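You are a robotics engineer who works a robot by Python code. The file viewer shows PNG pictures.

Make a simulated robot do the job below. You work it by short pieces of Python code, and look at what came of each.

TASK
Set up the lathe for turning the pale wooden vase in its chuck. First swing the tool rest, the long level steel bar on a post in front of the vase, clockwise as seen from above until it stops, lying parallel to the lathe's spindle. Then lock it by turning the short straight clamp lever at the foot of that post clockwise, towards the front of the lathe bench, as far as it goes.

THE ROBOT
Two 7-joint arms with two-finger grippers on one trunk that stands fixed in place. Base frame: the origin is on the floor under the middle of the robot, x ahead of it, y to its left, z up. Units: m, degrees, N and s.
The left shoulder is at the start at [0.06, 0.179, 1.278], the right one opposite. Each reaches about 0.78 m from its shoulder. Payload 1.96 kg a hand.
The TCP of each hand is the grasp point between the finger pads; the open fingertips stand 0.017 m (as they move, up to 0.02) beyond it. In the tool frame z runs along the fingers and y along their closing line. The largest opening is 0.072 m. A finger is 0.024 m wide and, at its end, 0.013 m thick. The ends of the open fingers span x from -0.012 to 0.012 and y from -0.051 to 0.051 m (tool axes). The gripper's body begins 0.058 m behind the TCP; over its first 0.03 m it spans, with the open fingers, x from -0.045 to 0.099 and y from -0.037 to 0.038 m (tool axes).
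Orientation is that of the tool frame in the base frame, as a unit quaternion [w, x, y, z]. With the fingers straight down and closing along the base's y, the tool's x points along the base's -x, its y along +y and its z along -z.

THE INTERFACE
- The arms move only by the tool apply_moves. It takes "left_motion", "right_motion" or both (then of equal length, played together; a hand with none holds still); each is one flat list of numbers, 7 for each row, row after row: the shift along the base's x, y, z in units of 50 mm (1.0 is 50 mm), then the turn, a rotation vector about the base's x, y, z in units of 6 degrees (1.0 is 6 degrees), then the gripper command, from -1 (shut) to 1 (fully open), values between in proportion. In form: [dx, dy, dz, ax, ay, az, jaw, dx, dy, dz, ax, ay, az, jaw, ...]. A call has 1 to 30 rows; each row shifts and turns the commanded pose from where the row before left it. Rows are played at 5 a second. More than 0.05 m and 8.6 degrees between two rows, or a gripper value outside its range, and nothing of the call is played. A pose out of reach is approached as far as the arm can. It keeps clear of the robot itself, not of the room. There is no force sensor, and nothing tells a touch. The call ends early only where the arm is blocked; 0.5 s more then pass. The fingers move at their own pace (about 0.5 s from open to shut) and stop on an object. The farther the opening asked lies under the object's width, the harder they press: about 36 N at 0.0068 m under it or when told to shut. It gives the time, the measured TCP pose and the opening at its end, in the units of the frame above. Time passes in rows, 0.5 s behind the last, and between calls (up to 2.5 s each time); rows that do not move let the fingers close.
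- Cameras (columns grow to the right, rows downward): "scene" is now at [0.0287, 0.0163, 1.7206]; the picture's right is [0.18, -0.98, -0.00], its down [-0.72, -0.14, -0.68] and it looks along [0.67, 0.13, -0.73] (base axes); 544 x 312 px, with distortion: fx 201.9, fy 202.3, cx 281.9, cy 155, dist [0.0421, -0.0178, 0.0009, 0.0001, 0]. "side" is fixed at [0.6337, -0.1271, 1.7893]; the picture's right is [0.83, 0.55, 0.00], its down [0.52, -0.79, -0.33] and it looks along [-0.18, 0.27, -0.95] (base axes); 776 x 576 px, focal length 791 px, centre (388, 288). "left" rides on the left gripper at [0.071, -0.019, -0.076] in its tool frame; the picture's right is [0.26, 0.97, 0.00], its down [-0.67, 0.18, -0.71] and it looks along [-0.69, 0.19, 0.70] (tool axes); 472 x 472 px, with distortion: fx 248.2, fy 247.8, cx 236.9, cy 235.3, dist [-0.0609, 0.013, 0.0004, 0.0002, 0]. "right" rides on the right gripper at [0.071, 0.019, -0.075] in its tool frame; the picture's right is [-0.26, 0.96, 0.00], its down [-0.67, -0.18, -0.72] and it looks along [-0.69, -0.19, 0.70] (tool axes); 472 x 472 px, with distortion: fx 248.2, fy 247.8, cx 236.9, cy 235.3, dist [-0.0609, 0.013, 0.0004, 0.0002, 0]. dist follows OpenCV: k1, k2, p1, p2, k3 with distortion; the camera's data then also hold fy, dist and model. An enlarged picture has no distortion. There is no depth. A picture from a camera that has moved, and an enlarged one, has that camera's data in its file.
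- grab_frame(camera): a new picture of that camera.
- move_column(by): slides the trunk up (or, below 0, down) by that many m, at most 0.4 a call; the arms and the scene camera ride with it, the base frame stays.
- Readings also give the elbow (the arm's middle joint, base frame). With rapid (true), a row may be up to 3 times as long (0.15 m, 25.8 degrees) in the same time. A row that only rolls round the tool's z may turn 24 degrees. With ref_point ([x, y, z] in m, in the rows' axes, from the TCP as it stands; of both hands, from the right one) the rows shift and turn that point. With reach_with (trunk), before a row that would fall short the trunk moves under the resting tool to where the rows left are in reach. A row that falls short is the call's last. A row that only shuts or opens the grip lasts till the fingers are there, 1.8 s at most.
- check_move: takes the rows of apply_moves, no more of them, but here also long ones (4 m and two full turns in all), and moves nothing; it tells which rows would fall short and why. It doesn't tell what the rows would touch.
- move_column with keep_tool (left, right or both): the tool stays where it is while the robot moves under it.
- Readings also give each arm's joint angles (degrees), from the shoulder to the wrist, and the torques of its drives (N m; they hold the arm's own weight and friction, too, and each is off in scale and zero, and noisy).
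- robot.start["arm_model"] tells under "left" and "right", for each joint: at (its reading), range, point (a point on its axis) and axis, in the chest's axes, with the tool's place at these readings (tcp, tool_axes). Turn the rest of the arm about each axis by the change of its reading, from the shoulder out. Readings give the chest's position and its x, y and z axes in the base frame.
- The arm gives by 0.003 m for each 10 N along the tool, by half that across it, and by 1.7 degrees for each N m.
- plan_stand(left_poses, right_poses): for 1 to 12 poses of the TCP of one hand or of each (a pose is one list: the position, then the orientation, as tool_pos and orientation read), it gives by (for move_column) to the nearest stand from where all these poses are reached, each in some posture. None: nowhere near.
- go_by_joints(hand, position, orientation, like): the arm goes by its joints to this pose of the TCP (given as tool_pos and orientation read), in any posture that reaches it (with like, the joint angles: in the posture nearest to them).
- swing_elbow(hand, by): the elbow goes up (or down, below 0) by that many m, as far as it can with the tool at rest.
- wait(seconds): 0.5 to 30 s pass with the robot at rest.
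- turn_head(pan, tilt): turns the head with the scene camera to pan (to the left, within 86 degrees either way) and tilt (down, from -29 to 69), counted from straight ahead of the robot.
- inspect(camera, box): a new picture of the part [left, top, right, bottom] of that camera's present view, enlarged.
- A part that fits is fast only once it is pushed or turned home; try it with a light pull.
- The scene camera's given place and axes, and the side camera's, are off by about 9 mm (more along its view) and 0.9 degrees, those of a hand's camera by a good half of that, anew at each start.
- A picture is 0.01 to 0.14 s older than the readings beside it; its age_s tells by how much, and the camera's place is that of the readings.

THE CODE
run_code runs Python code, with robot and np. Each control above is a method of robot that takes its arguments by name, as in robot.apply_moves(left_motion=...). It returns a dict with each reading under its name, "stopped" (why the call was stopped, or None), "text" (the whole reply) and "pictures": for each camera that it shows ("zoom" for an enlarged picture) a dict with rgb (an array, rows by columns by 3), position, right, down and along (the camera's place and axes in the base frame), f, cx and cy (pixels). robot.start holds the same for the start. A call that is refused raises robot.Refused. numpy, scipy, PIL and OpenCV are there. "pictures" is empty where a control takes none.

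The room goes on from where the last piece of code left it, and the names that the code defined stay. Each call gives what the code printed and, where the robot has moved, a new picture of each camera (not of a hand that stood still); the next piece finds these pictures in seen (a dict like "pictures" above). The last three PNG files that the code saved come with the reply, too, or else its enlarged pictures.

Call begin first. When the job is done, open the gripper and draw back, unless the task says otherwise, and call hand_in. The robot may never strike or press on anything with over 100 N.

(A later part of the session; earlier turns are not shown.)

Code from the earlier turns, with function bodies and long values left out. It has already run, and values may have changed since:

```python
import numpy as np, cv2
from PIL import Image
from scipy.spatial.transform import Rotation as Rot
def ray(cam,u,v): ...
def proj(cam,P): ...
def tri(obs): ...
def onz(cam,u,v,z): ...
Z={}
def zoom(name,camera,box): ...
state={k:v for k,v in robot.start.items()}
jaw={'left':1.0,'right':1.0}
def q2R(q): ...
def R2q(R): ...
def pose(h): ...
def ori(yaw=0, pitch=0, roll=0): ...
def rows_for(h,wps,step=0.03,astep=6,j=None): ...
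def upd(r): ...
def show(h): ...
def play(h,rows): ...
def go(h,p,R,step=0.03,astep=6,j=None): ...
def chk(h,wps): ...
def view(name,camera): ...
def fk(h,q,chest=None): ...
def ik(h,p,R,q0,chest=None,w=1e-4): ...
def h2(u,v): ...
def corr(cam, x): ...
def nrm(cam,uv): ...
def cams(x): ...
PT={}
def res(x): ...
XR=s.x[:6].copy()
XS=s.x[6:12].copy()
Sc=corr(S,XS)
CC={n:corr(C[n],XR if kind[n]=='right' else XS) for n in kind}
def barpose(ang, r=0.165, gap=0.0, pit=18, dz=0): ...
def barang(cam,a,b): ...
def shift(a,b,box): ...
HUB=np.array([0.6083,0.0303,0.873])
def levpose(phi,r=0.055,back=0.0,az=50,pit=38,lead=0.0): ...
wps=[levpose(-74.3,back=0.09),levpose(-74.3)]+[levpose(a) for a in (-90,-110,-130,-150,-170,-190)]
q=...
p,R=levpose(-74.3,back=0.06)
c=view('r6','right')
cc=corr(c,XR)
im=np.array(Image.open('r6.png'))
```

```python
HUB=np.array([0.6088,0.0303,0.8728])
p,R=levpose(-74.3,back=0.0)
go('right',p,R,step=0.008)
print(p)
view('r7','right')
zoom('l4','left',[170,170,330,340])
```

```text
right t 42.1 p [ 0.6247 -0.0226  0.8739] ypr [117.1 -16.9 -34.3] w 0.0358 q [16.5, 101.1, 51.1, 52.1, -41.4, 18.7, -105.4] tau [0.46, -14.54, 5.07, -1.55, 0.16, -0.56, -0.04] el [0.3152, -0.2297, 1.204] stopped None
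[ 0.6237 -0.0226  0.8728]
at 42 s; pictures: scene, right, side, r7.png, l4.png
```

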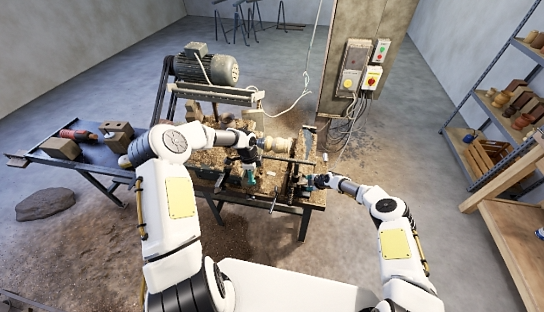

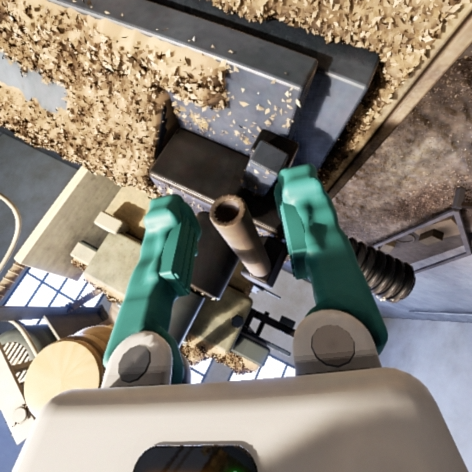

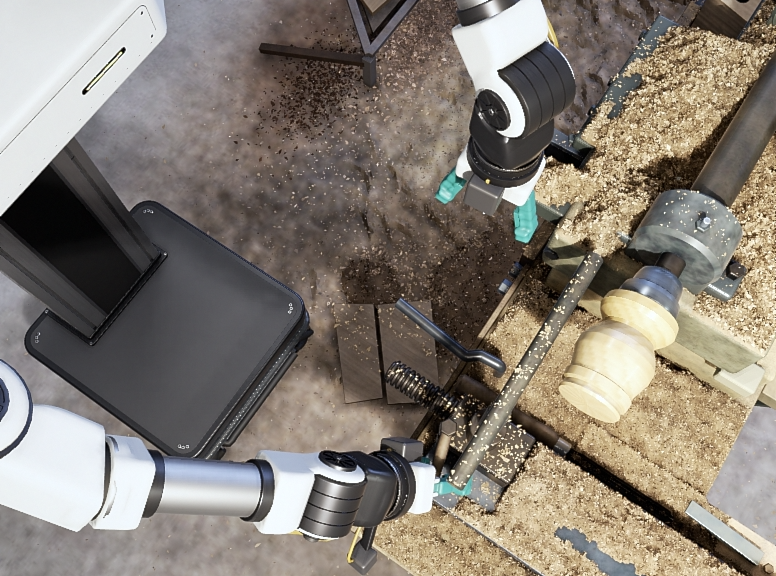

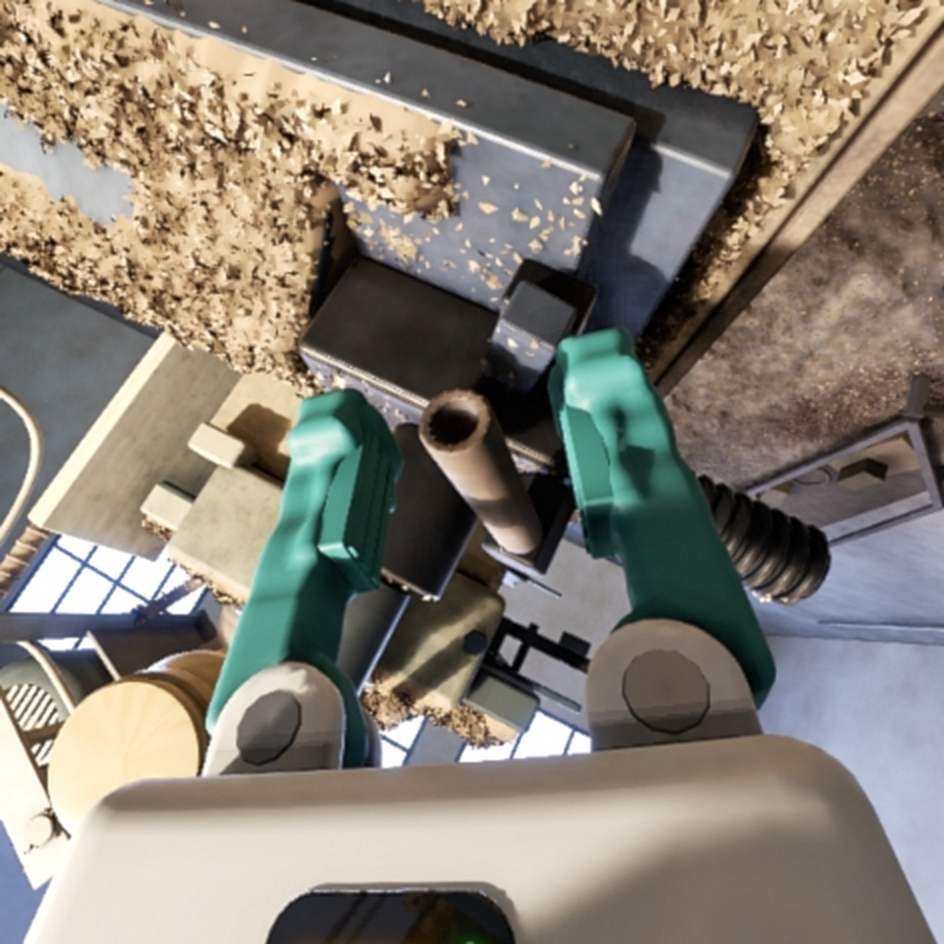

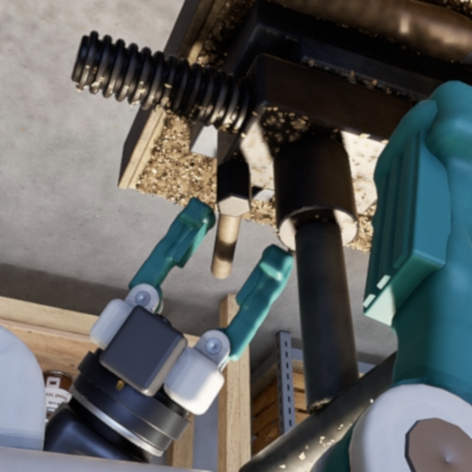

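```python
jaw['right']=-0.6
play('right',[[0]*6+[-0.6]]*4)
wps=[levpose(a) for a in np.arange(-76,-96.1,-2)]
play('right',rows_for('right',wps,step=0.004))
print(wps[-1][0])
view('r8','right')
zoom('l5','left',[170,170,330,340])
zoom('s6','side',[360,330,580,530])
```

```text
right t 43.5 p [ 0.6244 -0.0225  0.8739] ypr [117.1 -17.  -34.5] w 0.014 q [16.7, 101.2, 51.3, 52.3, -41.4, 18.5, -105.6] tau [0.25, -14.21, 5.27, -1.72, 0.17, -0.53, -0.07] el [0.3195, -0.2268, 1.203] stopped None
right t 46.3 p [ 0.605  -0.025   0.8739] ypr [ 97.6 -28.1 -27.4] w 0.0144 q [18.0, 95.5, 43.9, 62.2, -33.5, 11.3, -85.6] tau [-0.12, -10.36, 4.0, 0.16, 0.12, 0.57, -0.06] el [0.323, -0.236, 1.2267] stopped None
[ 0.6031 -0.0244  0.8728]
at 46 s; pictures: scene, right, side, r8.png, l5.png, s6.png
```

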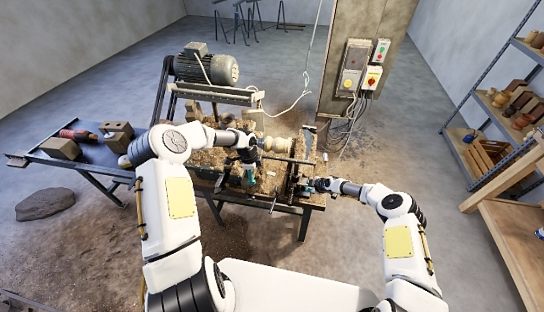

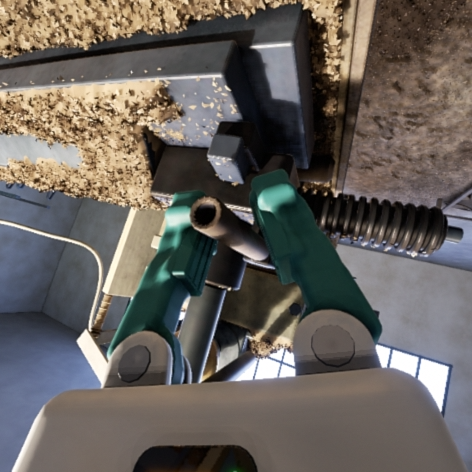

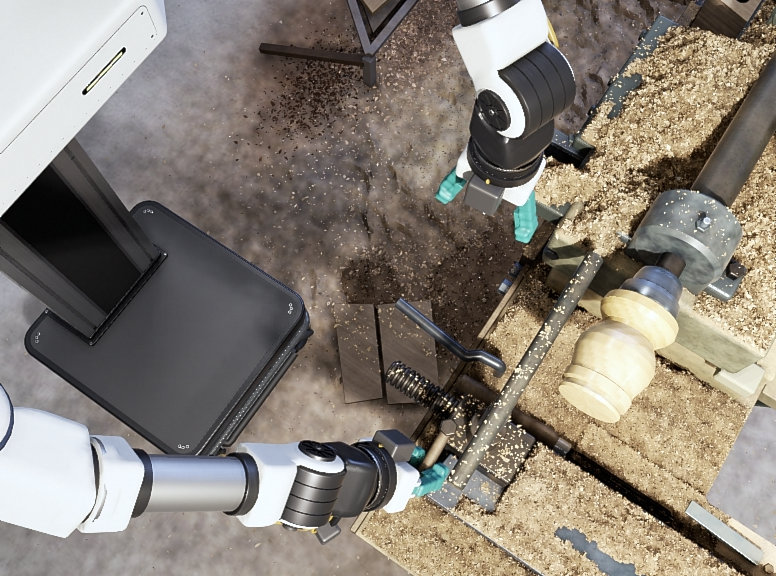

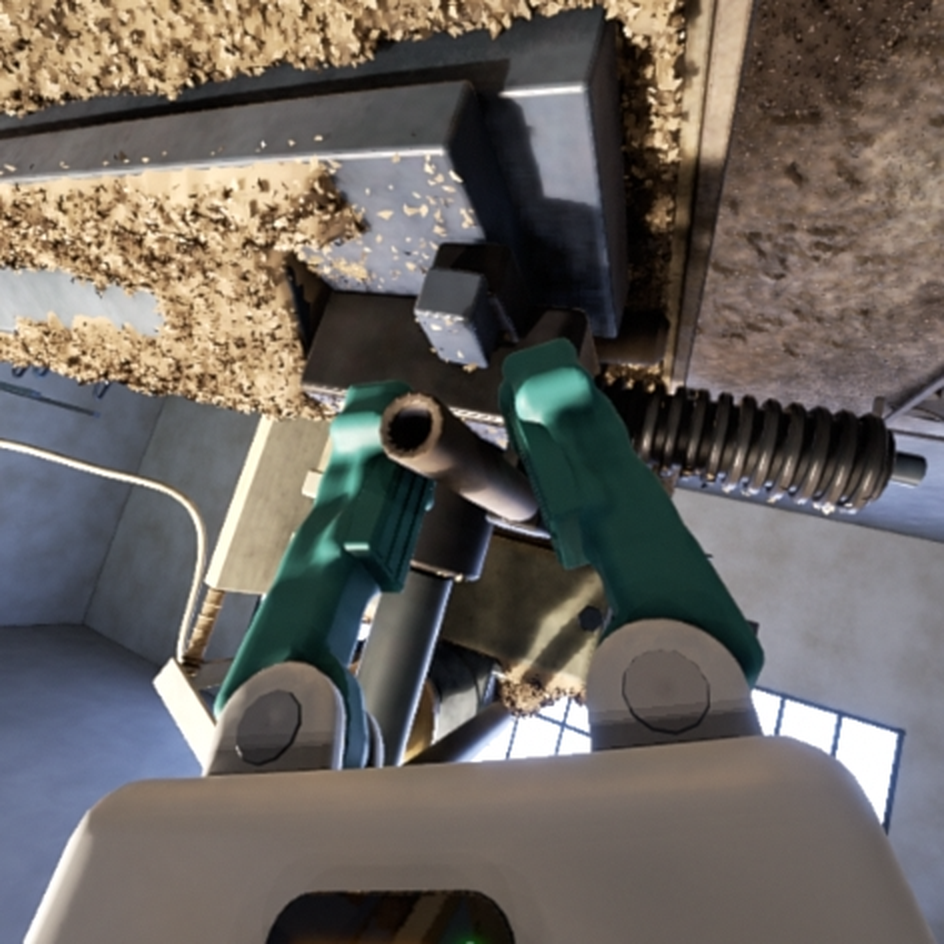

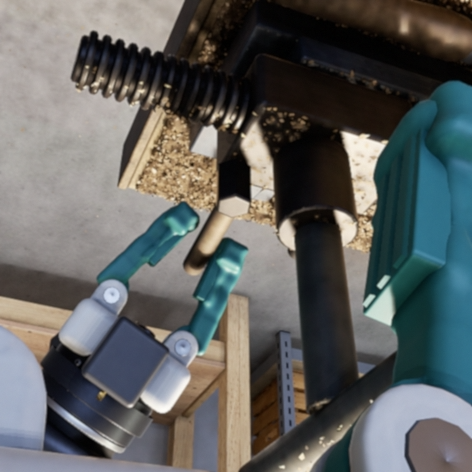

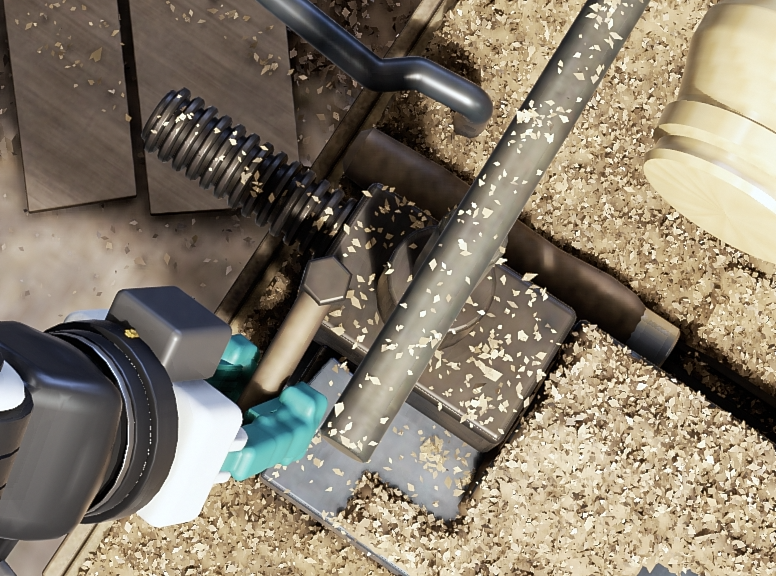

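```python
cur=-96.0
def jac_force(h,dtau):
    q=np.array(state[h+'_joint angles']);P0,_,_=fk(h,q);J=np.zeros((3,7))
    for i in range(7):
        d=np.zeros(7);d[i]=0.1;J[:,i]=(fk(h,q+d)[0]-P0)/np.radians(0.1)
    return J
def lev_to(phi,dstep=2.0):
    global cur
    n=int(np.ceil(abs(phi-cur)/dstep));rows=[]
    p,R=levpose(cur)
    for a in np.linspace(cur,phi,n+1)[1:]:
        p2,R2=levpose(a);rows.append(list((p2-p)/0.05)+list(np.degrees((R2*R.inv()).as_rotvec())/6)+[jaw['right']]);p,R=p2,R2
    r=robot.apply_moves(right_motion=[float(x) for row in rows for x in row]);upd(r);cur=phi
    pm,Rm=pose('right');a=np.radians(phi);t=np.array([np.sin(a),-np.cos(a),0])
    lag=(p-pm)@t
    print(phi,'lag',round(lag,4),'err',pm-p,'w',state['right_grip_width'],'tau',state['right_joint torques'],r['stopped'])
    return lag,r
for phi in (-104,-112,-120,-128,-136):
    lag,r=lev_to(phi)
    if lag>0.005 or r['stopped'] or state['right_grip_width']>0.017: break
view('r9','right')
zoom('l6','left',[170,170,330,340])
zoom('s7','side',[360,330,580,530])
```

```text
-104 lag 0.0024 err [ 0.002  -0.0018 -0.0002] w 0.0149 tau [-1.56, -10.04, 4.74, 0.9, 0.08, 0.85, -0.11] None
-112 lag 0.0032 err [ 0.0025 -0.0023  0.001 ] w 0.0149 tau [-1.99, -8.48, 3.99, 1.52, 0.1, 1.25, -0.09] None
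-120 lag 0.0032 err [ 0.0022 -0.0026 -0.0007] w 0.014 tau [-2.31, -11.31, 4.95, 0.8, 0.19, 0.5, -0.02] None
-128 lag 0.0017 err [ 0.0009 -0.0017 -0.0005] w 0.014 tau [-1.7, -12.29, 6.33, 0.3, 0.07, 0.33, -0.07] None
-136 lag 0.0027 err [ 0.0013 -0.0026 -0.0006] w 0.014 tau [-1.84, -12.06, 5.88, 0.2, 0.15, 0.39, 0.02] None
at 53 s; pictures: scene, right, side, r9.png, l6.png, s7.png
```

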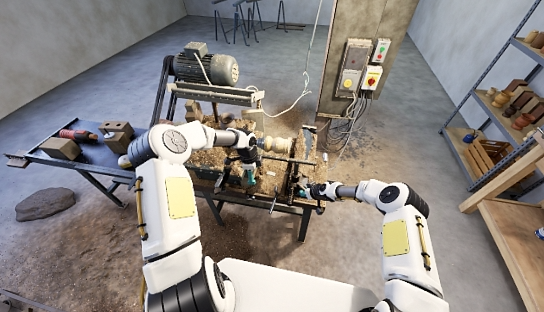

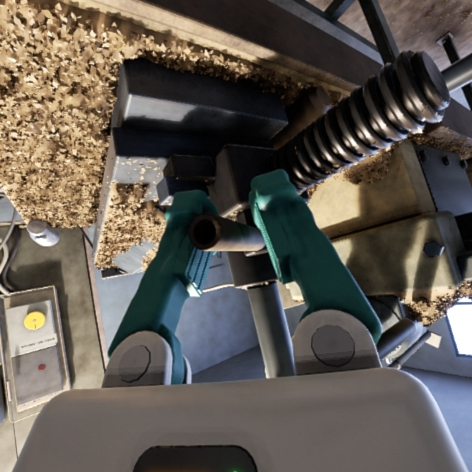

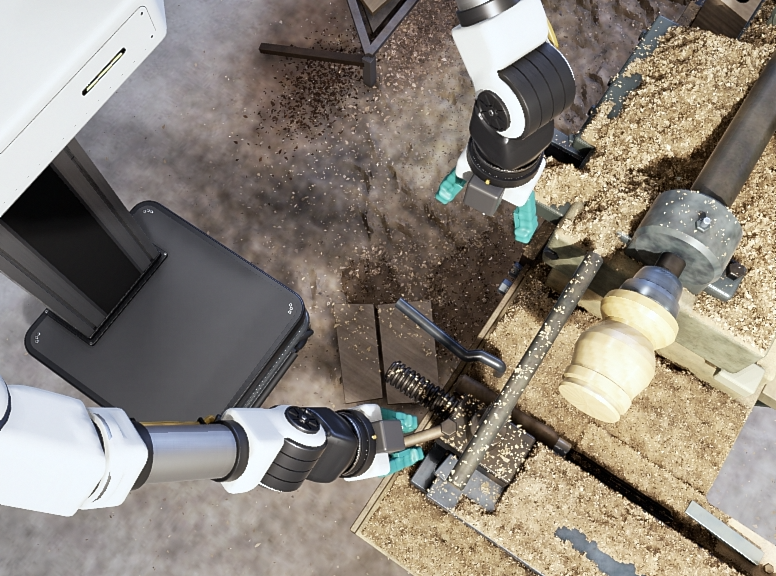

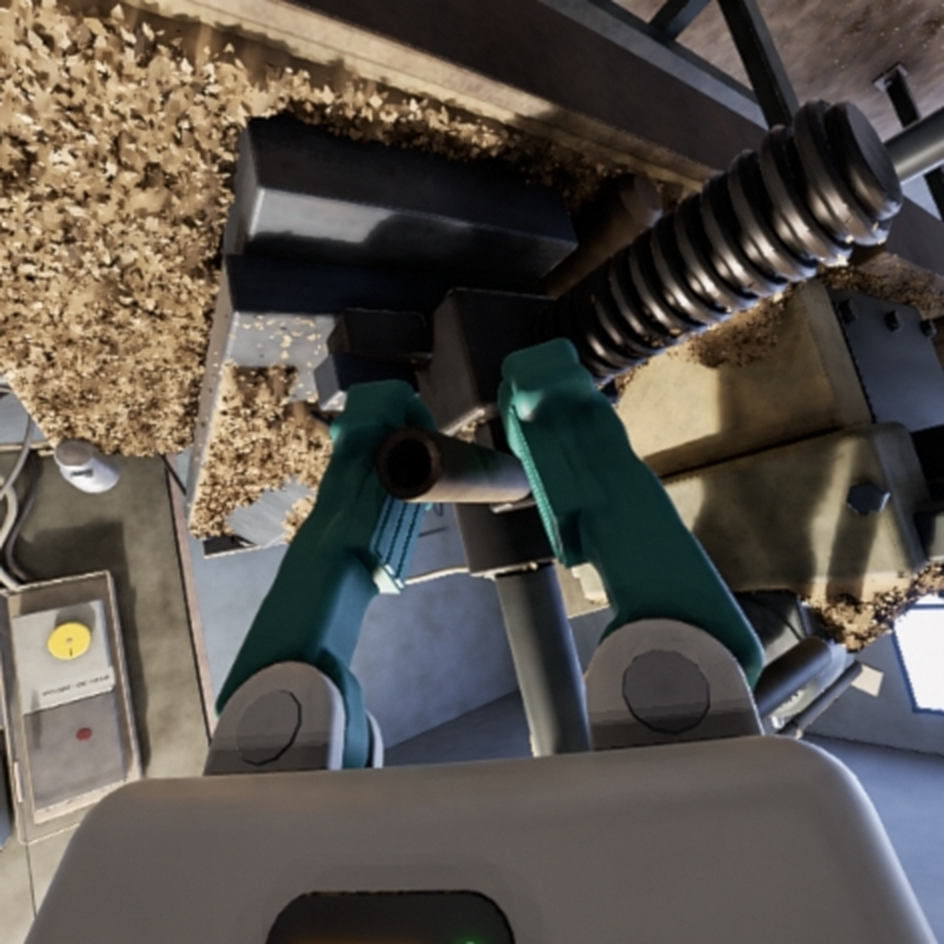

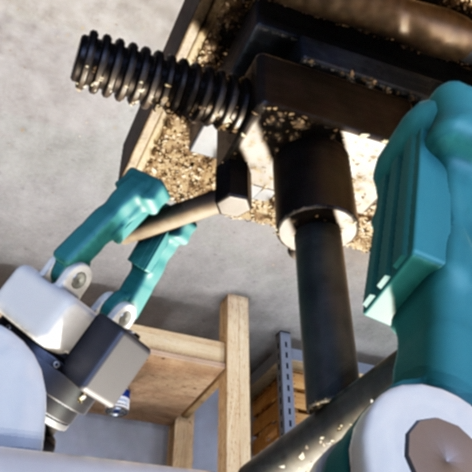

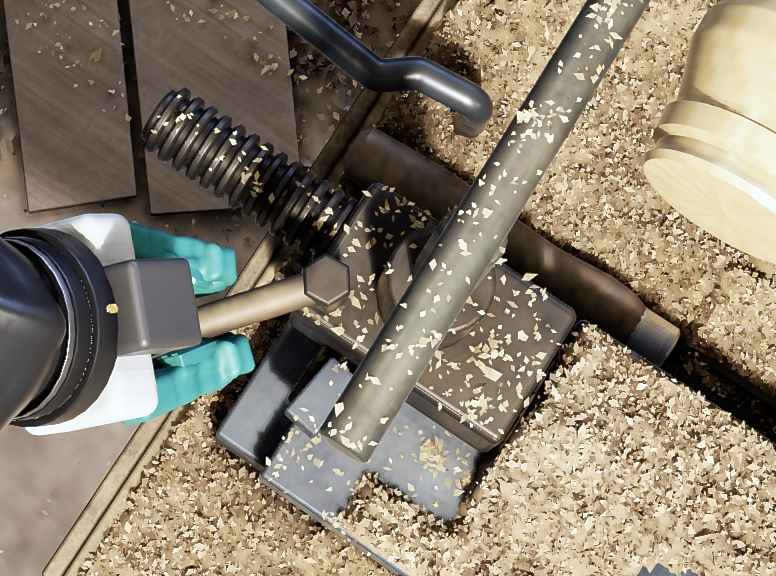

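```python
def levang(name,a,b):
    c=corr(Z[name],XS);A=onz(c,*a,0.873);B=onz(c,*b,0.873);d=A-B;return np.degrees(np.arctan2(d[1],d[0]))
print(levang('s7',(205,321),(300,292)))
for phi in range(-140,-177,-4):
    lag,r=lev_to(phi,1.5)
    if lag>0.005 or r['stopped'] or state['right_grip_width']>0.017: break
view('r10','right')
zoom('l7','left',[170,170,330,340])
zoom('s8','side',[360,330,580,530])
```

```text
-129.35860609162032
-140 lag 0.0025 err [ 0.0004 -0.0028 -0.0002] w 0.014 tau [-2.03, -11.06, 6.24, 0.12, 0.15, 0.56, 0.0] None
-144 lag 0.0045 err [ 0.0025 -0.0038  0.0002] w 0.0149 tau [-4.09, -9.94, 7.17, 2.98, 0.08, 1.45, 0.02] None
-148 lag 0.008 err [ 0.0049 -0.0064  0.0008] w 0.0158 tau [-7.22, -7.45, 8.84, 5.82, 0.28, 2.52, 0.16] None
at 55 s; pictures: scene, right, side, r10.png, l7.png, s8.png
```

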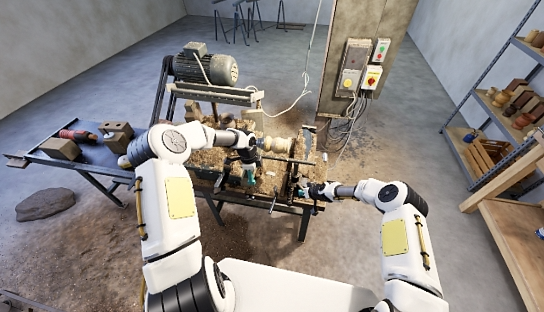

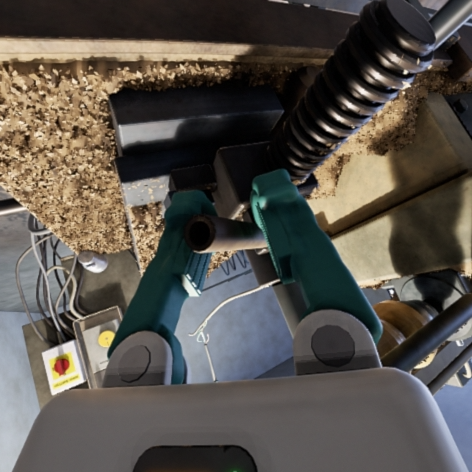

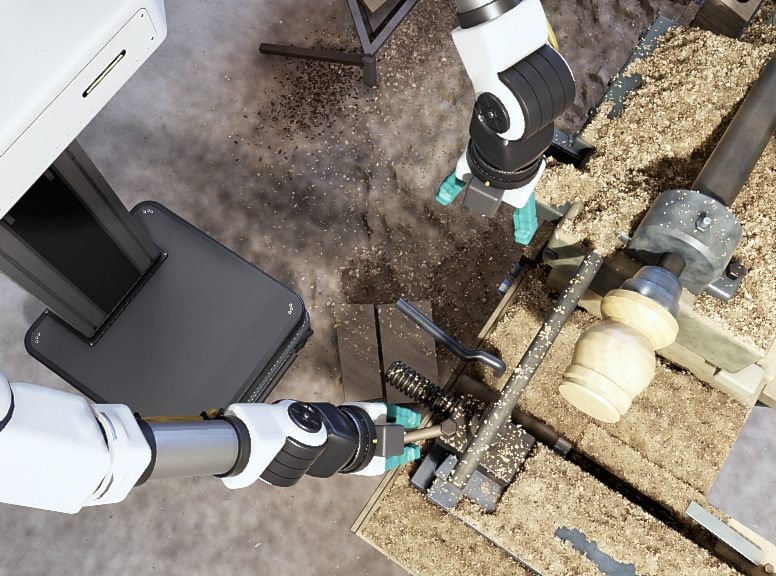

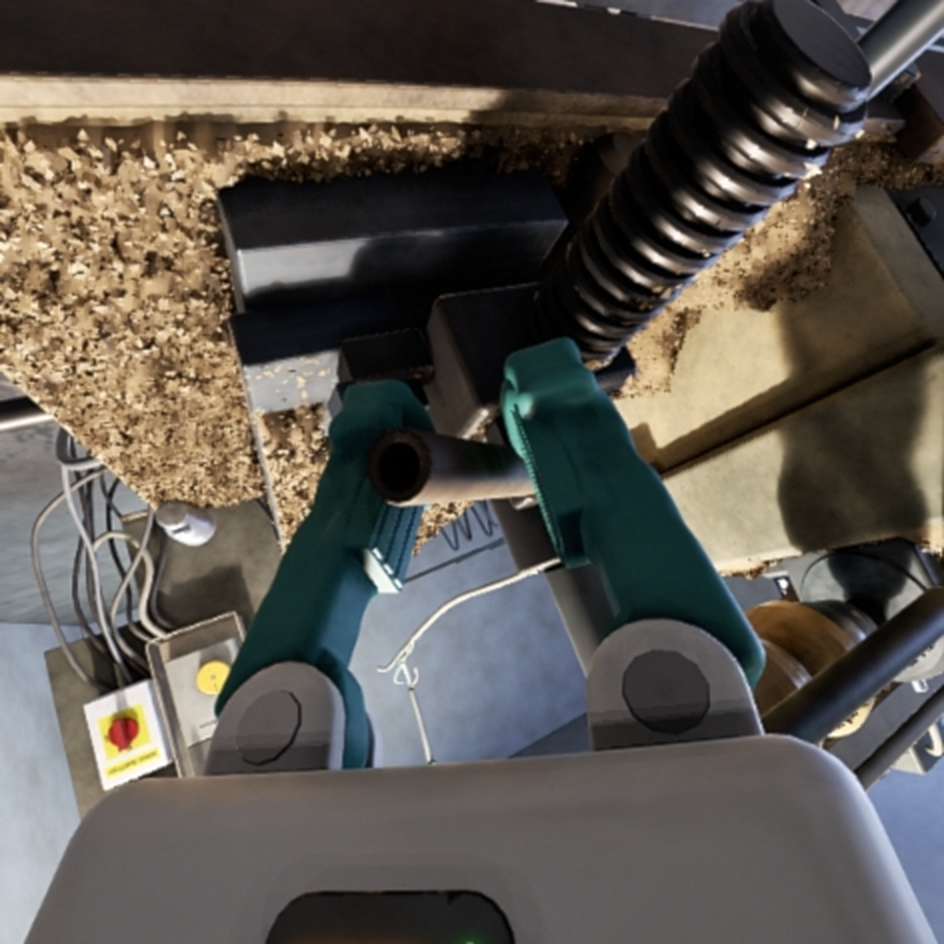

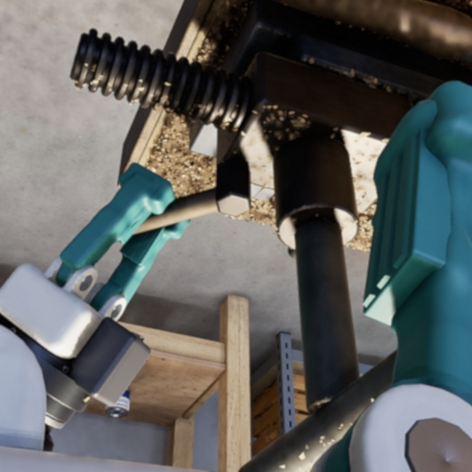

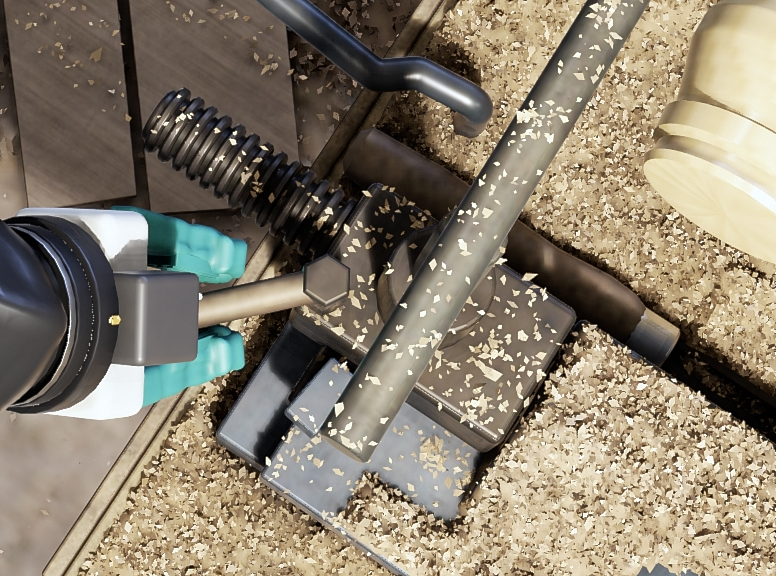

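```python
def lever_edge(name):
    # mean row of the bright lever band, at a few columns
    g=Z[name]['rgb'].astype(float);out=[]
    for x in (215,235,255,275):
        col=g[255:345,x-3:x+4].mean(1);w=col[:,0]-0.0
        m=(col[:,0]>col[:,2]+15)&(col[:,0]>140);ys=np.nonzero(m)[0]
        out.append(round(255+np.average(ys,weights=col[ys,0]-140),1) if len(ys) else None)
    return out
print(levang('s8',(205,309),(300,289)),lever_edge('s7'),lever_edge('s8'))
lev_to(-151,1.0);zoom('s9','side',[360,330,580,530]);print(lever_edge('s9'))
lev_to(-154,1.0);zoom('s10','side',[360,330,580,530]);print(lever_edge('s10'))
```

```text
-134.36512365863499 [np.float64(319.8), np.float64(313.0), np.float64(291.6), np.float64(299.5)] [np.float64(309.3), np.float64(312.2), np.float64(290.3), np.float64(295.2)]
-151 lag 0.013 err [ 0.0082 -0.0103  0.0011] w 0.0159 tau [-10.73, -5.17, 9.71, 8.72, 0.36, 3.73, 0.25] None
[np.float64(309.6), np.float64(313.5), np.float64(290.5), np.float64(295.3)]
-154 lag 0.0165 err [ 0.0103 -0.0133  0.0012] w 0.0166 tau [-13.59, -4.25, 11.98, 10.41, 0.43, 4.59, 0.31] None
[np.float64(311.4), np.float64(315.8), np.float64(297.9), np.float64(295.2)]
at 57 s; pictures: scene, right, side, s9.png, s10.png
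```

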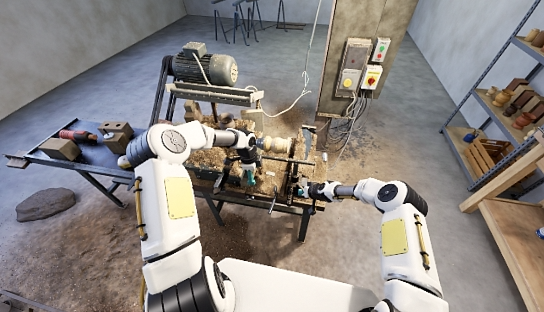

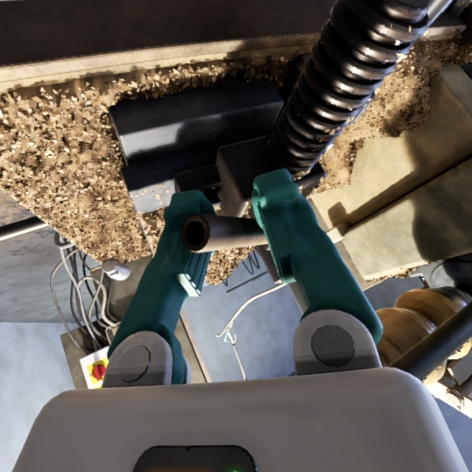

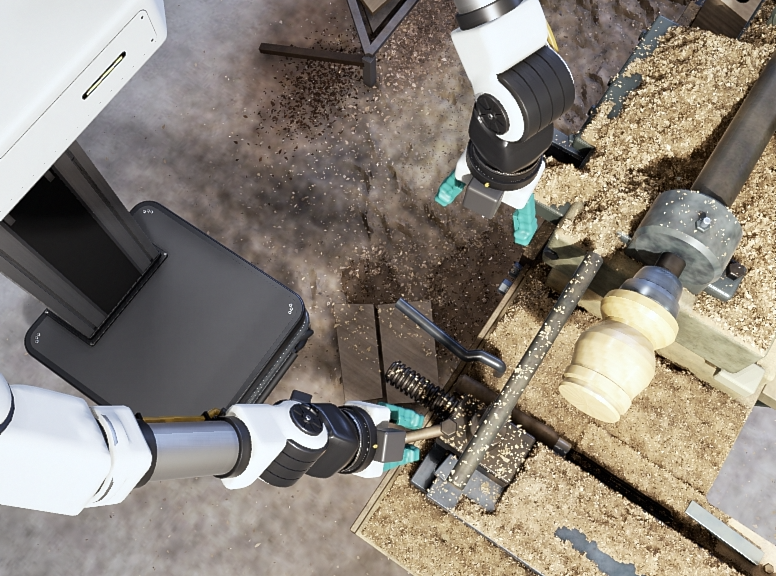

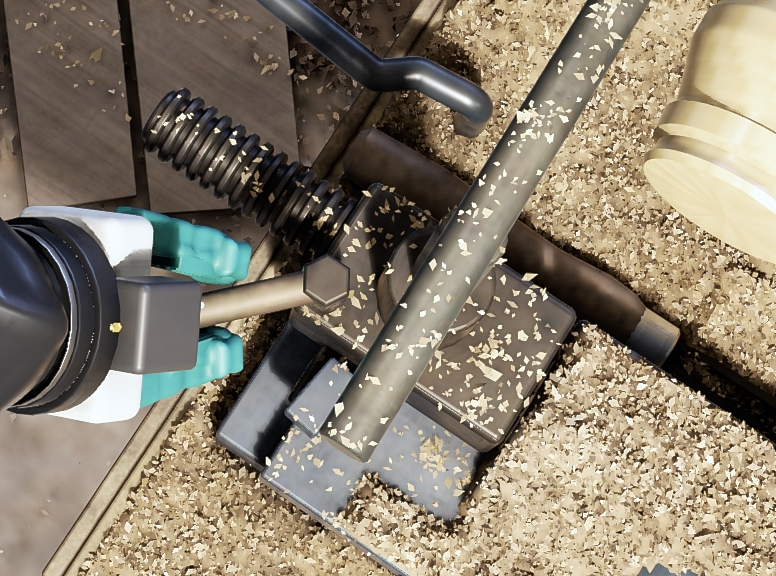

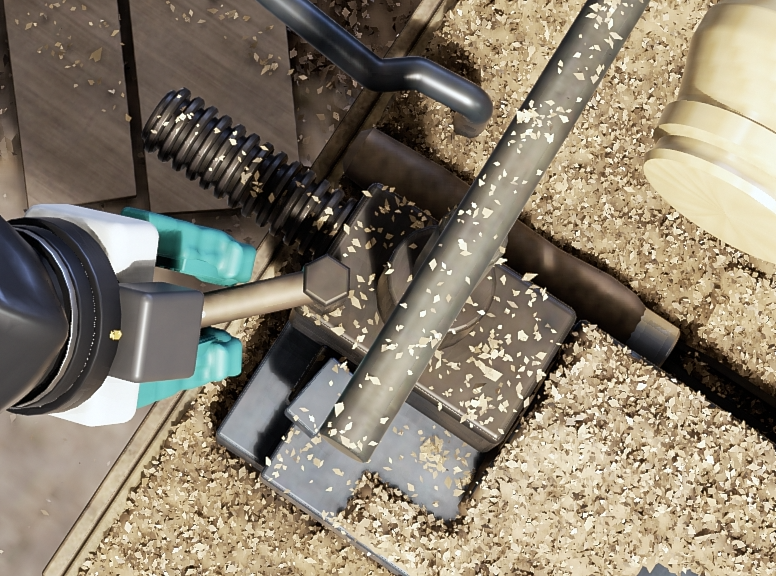

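```python
lev_to(-142,2.0)
jaw['right']=0.1
play('right',[[0]*6+[0.1]]*4)
lev_to(-135,2.0)
p,R=levpose(-135,back=0.09)
go('right',p,R,step=0.01)
go('right',[0.45,-0.14,1.03],ori(35,25),j=1)
zoom('s11','side',[360,330,580,530])
zoom('s12','side',[430,230,730,530])
print('bar shift vs s5',shift('s5','s12',(326,185,348,215)))
```

```text
-142 lag 0.0025 err [ 0.0008 -0.0025  0.    ] w 0.0146 tau [-2.47, -10.93, 6.7, 0.78, 0.06, 0.87, -0.01] None
right t 60.0 p [ 0.5658 -0.0029  0.8714] ypr [ 31.  -36.7  11.2] w 0.0398 q [14.0, 88.2, 34.8, 74.8, -5.6, 0.6, -47.2] tau [0.27, -13.22, 4.95, -2.37, 0.03, -0.3, -0.06] el [0.3282, -0.2252, 1.2585] stopped None
-135 lag -0.0013 err [-0.0009  0.0009 -0.0006] w 0.0398 tau [0.54, -13.06, 5.18, -1.96, 0.0, -0.41, -0.09] None
right t 63.6 p [ 0.5345 -0.052   0.9437] ypr [ 41.8 -37.9   5.1] w 0.0398 q [26.3, 72.2, 36.8, 96.9, -10.6, -1.3, -51.4] tau [0.18, -11.65, 5.34, -2.23, -0.01, -0.3, -0.09] el [0.307, -0.2765, 1.333] stopped None
right t 65.1 p [ 0.451  -0.1394  1.031 ] ypr [ 35.1 -25.   -0. ] w 0.0714 q [27.9, 37.8, 28.0, 125.3, -1.1, 1.4, -41.8] tau [-0.1, -9.07, 2.21, -3.07, 0.01, -0.3, -0.05] el [0.2343, -0.2536, 1.4726] stopped None
bar shift vs s5 (array([0., 0.]), 1.0)
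at 65 s; pictures: scene, right, left, side, s11.png, s12.png
```

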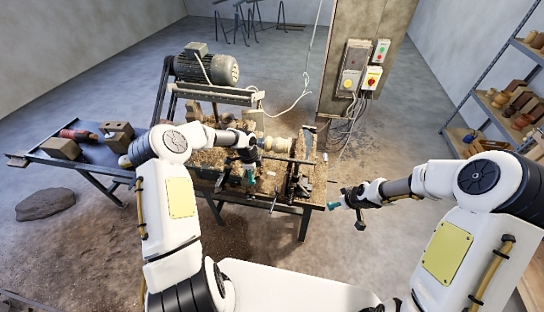

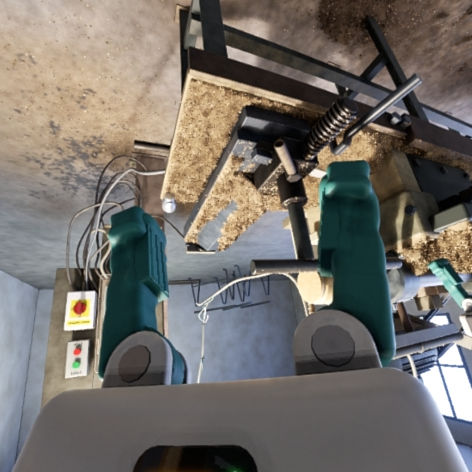

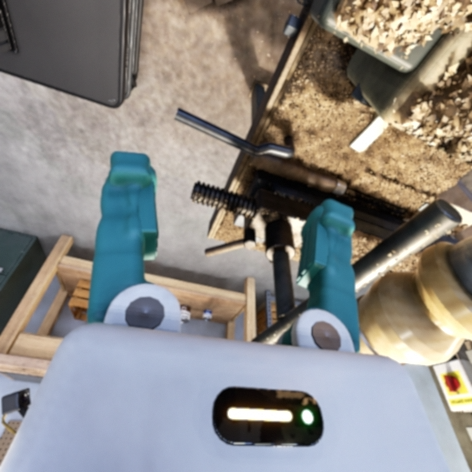

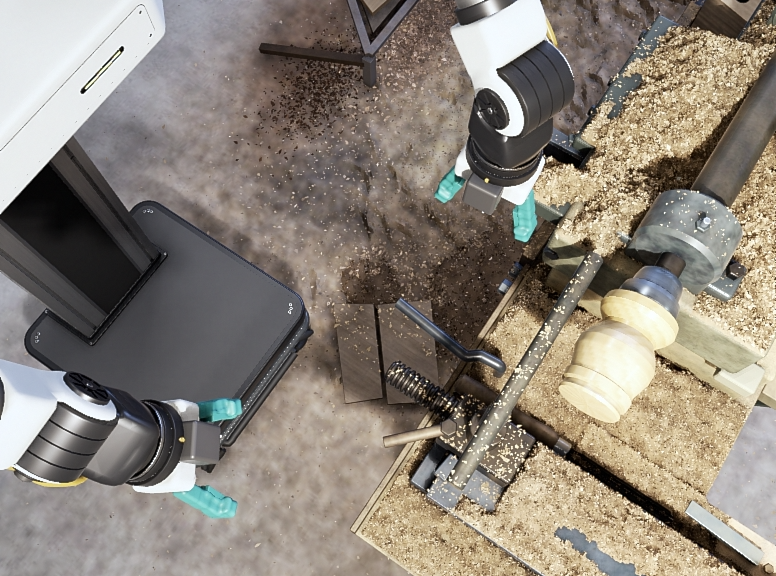

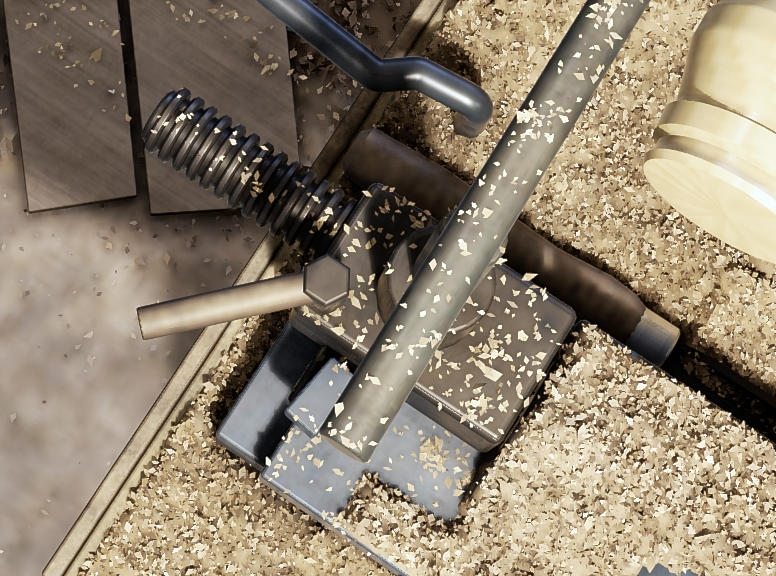

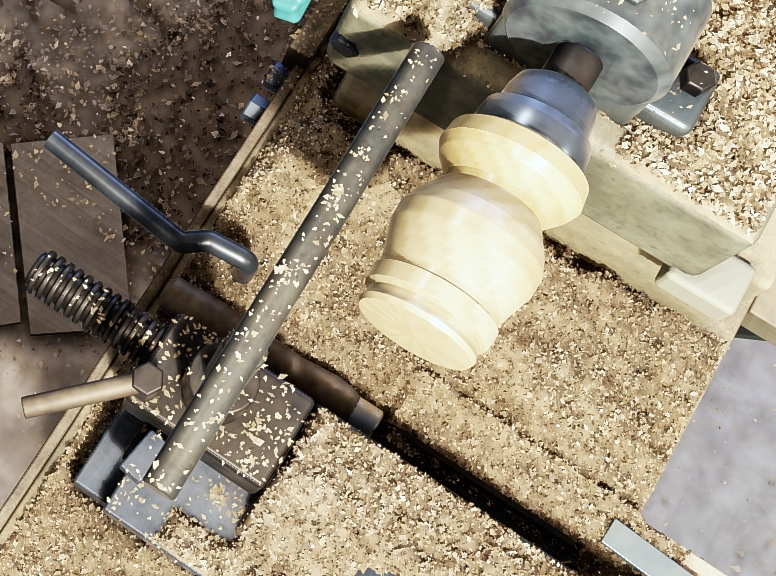

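```python
go('left',[0.40,0.22,1.13],ori(-10,10),j=1)
go('right',[0.39,-0.17,1.12],ori(10,12),j=1)
upd(robot.wait(seconds=2))
zoom('s13','side',[360,330,580,530])
zoom('s14','side',[430,230,730,530])
print('lever',levang('s13',(140,323),(300,289)),'start',levang('z1',(273,468),(316,305)))
print('bar',barang(corr(Z['s14'],XS),(428,52),(160,488)),shift('s5','s14',(326,185,348,215)))
A=onz(Sc,589,400,1.015);B=onz(Sc,776,85,1.015);print('spindle',np.degrees(np.arctan2(*(B-A)[1::-1])))
print('lever shift',shift('s11','s13',(130,300,170,345)))
```

```text
left t 68.2 p [0.3998 0.2185 1.1278] ypr [ -9.8 -10.2   0.4] w 0.0717 q [44.6, 13.8, 37.8, 130.1, -11.3, 29.4, -8.8] tau [-0.45, -9.67, 0.91, -4.4, -0.05, -0.09, -0.14] el [0.1431, 0.2259, 1.5354] stopped None
right t 69.7 p [ 0.3891 -0.1714  1.1187] ypr [ 10.1 -12.4  -0.3] w 0.0714 q [3.0, 9.7, 3.3, 135.1, 3.6, 22.9, -13.0] tau [-0.19, -6.83, -0.04, -4.51, -0.02, -0.17, -0.04] el [0.1428, -0.1836, 1.5385] stopped None
lever -134.2582597852275 start -72.37131807134642
bar (np.float64(90.38406473244201), array([0.6428, 0.248 , 1.    ]), array([ 0.6447, -0.0349,  1.    ])) (array([0., 0.]), 1.0)
spindle 89.82190446939366
lever shift (array([0., 0.]), 1.0)
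at 72 s; pictures: scene, right, left, side, s13.png, s14.png
```

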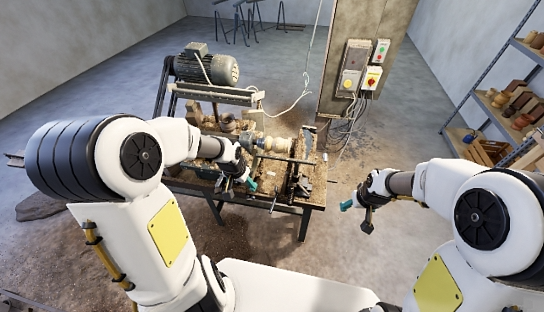

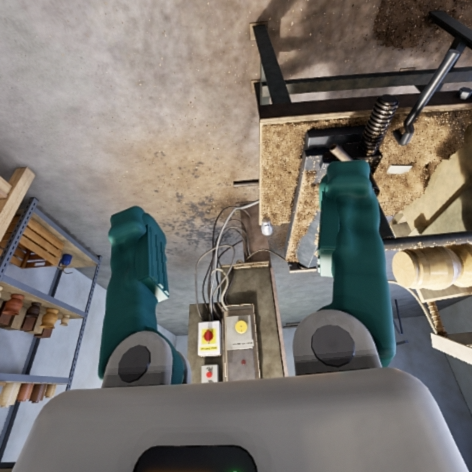

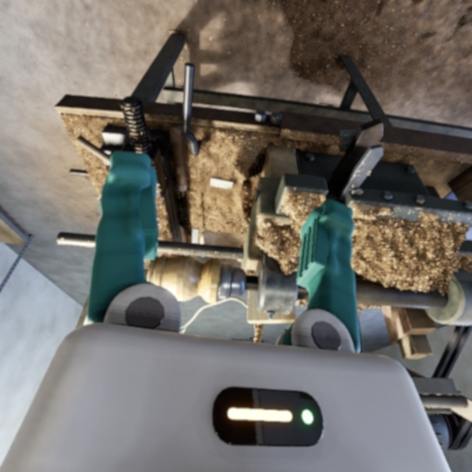

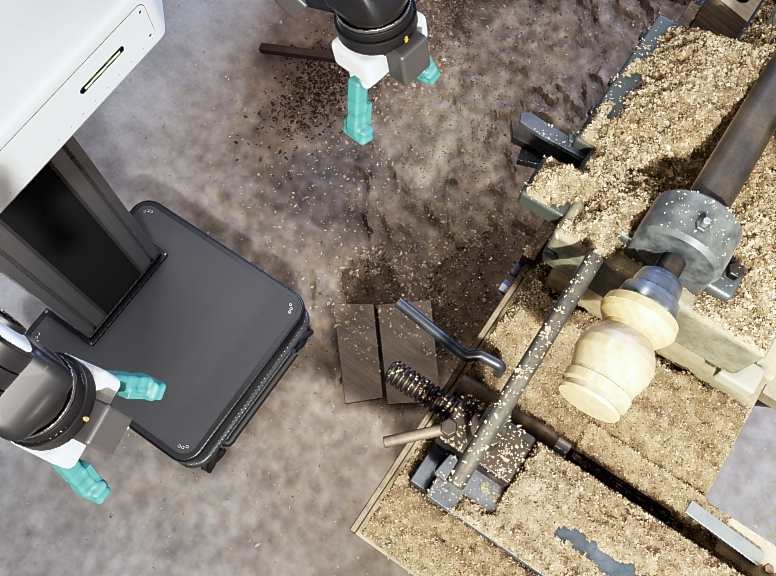

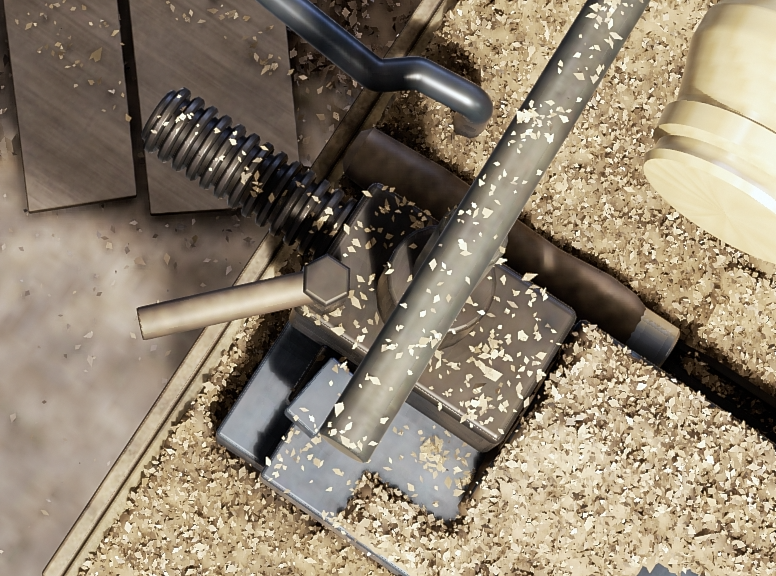

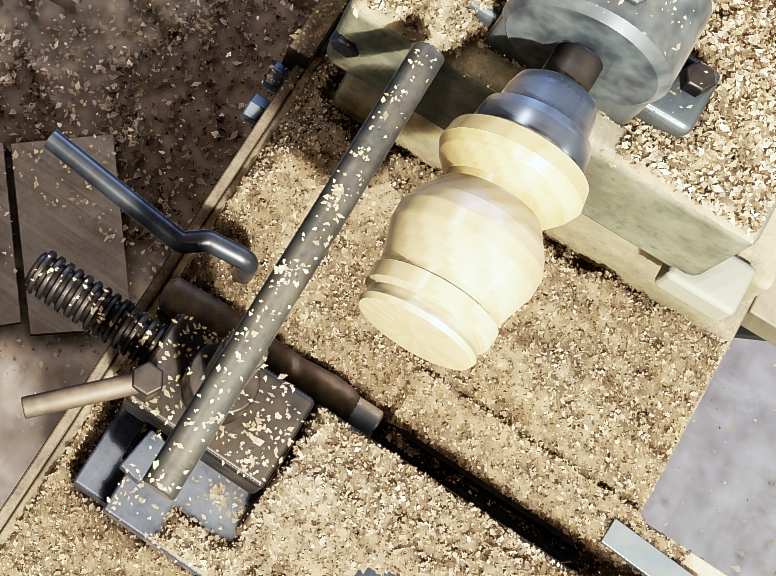

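Request:
hand_in()

```text
Handed in.
```

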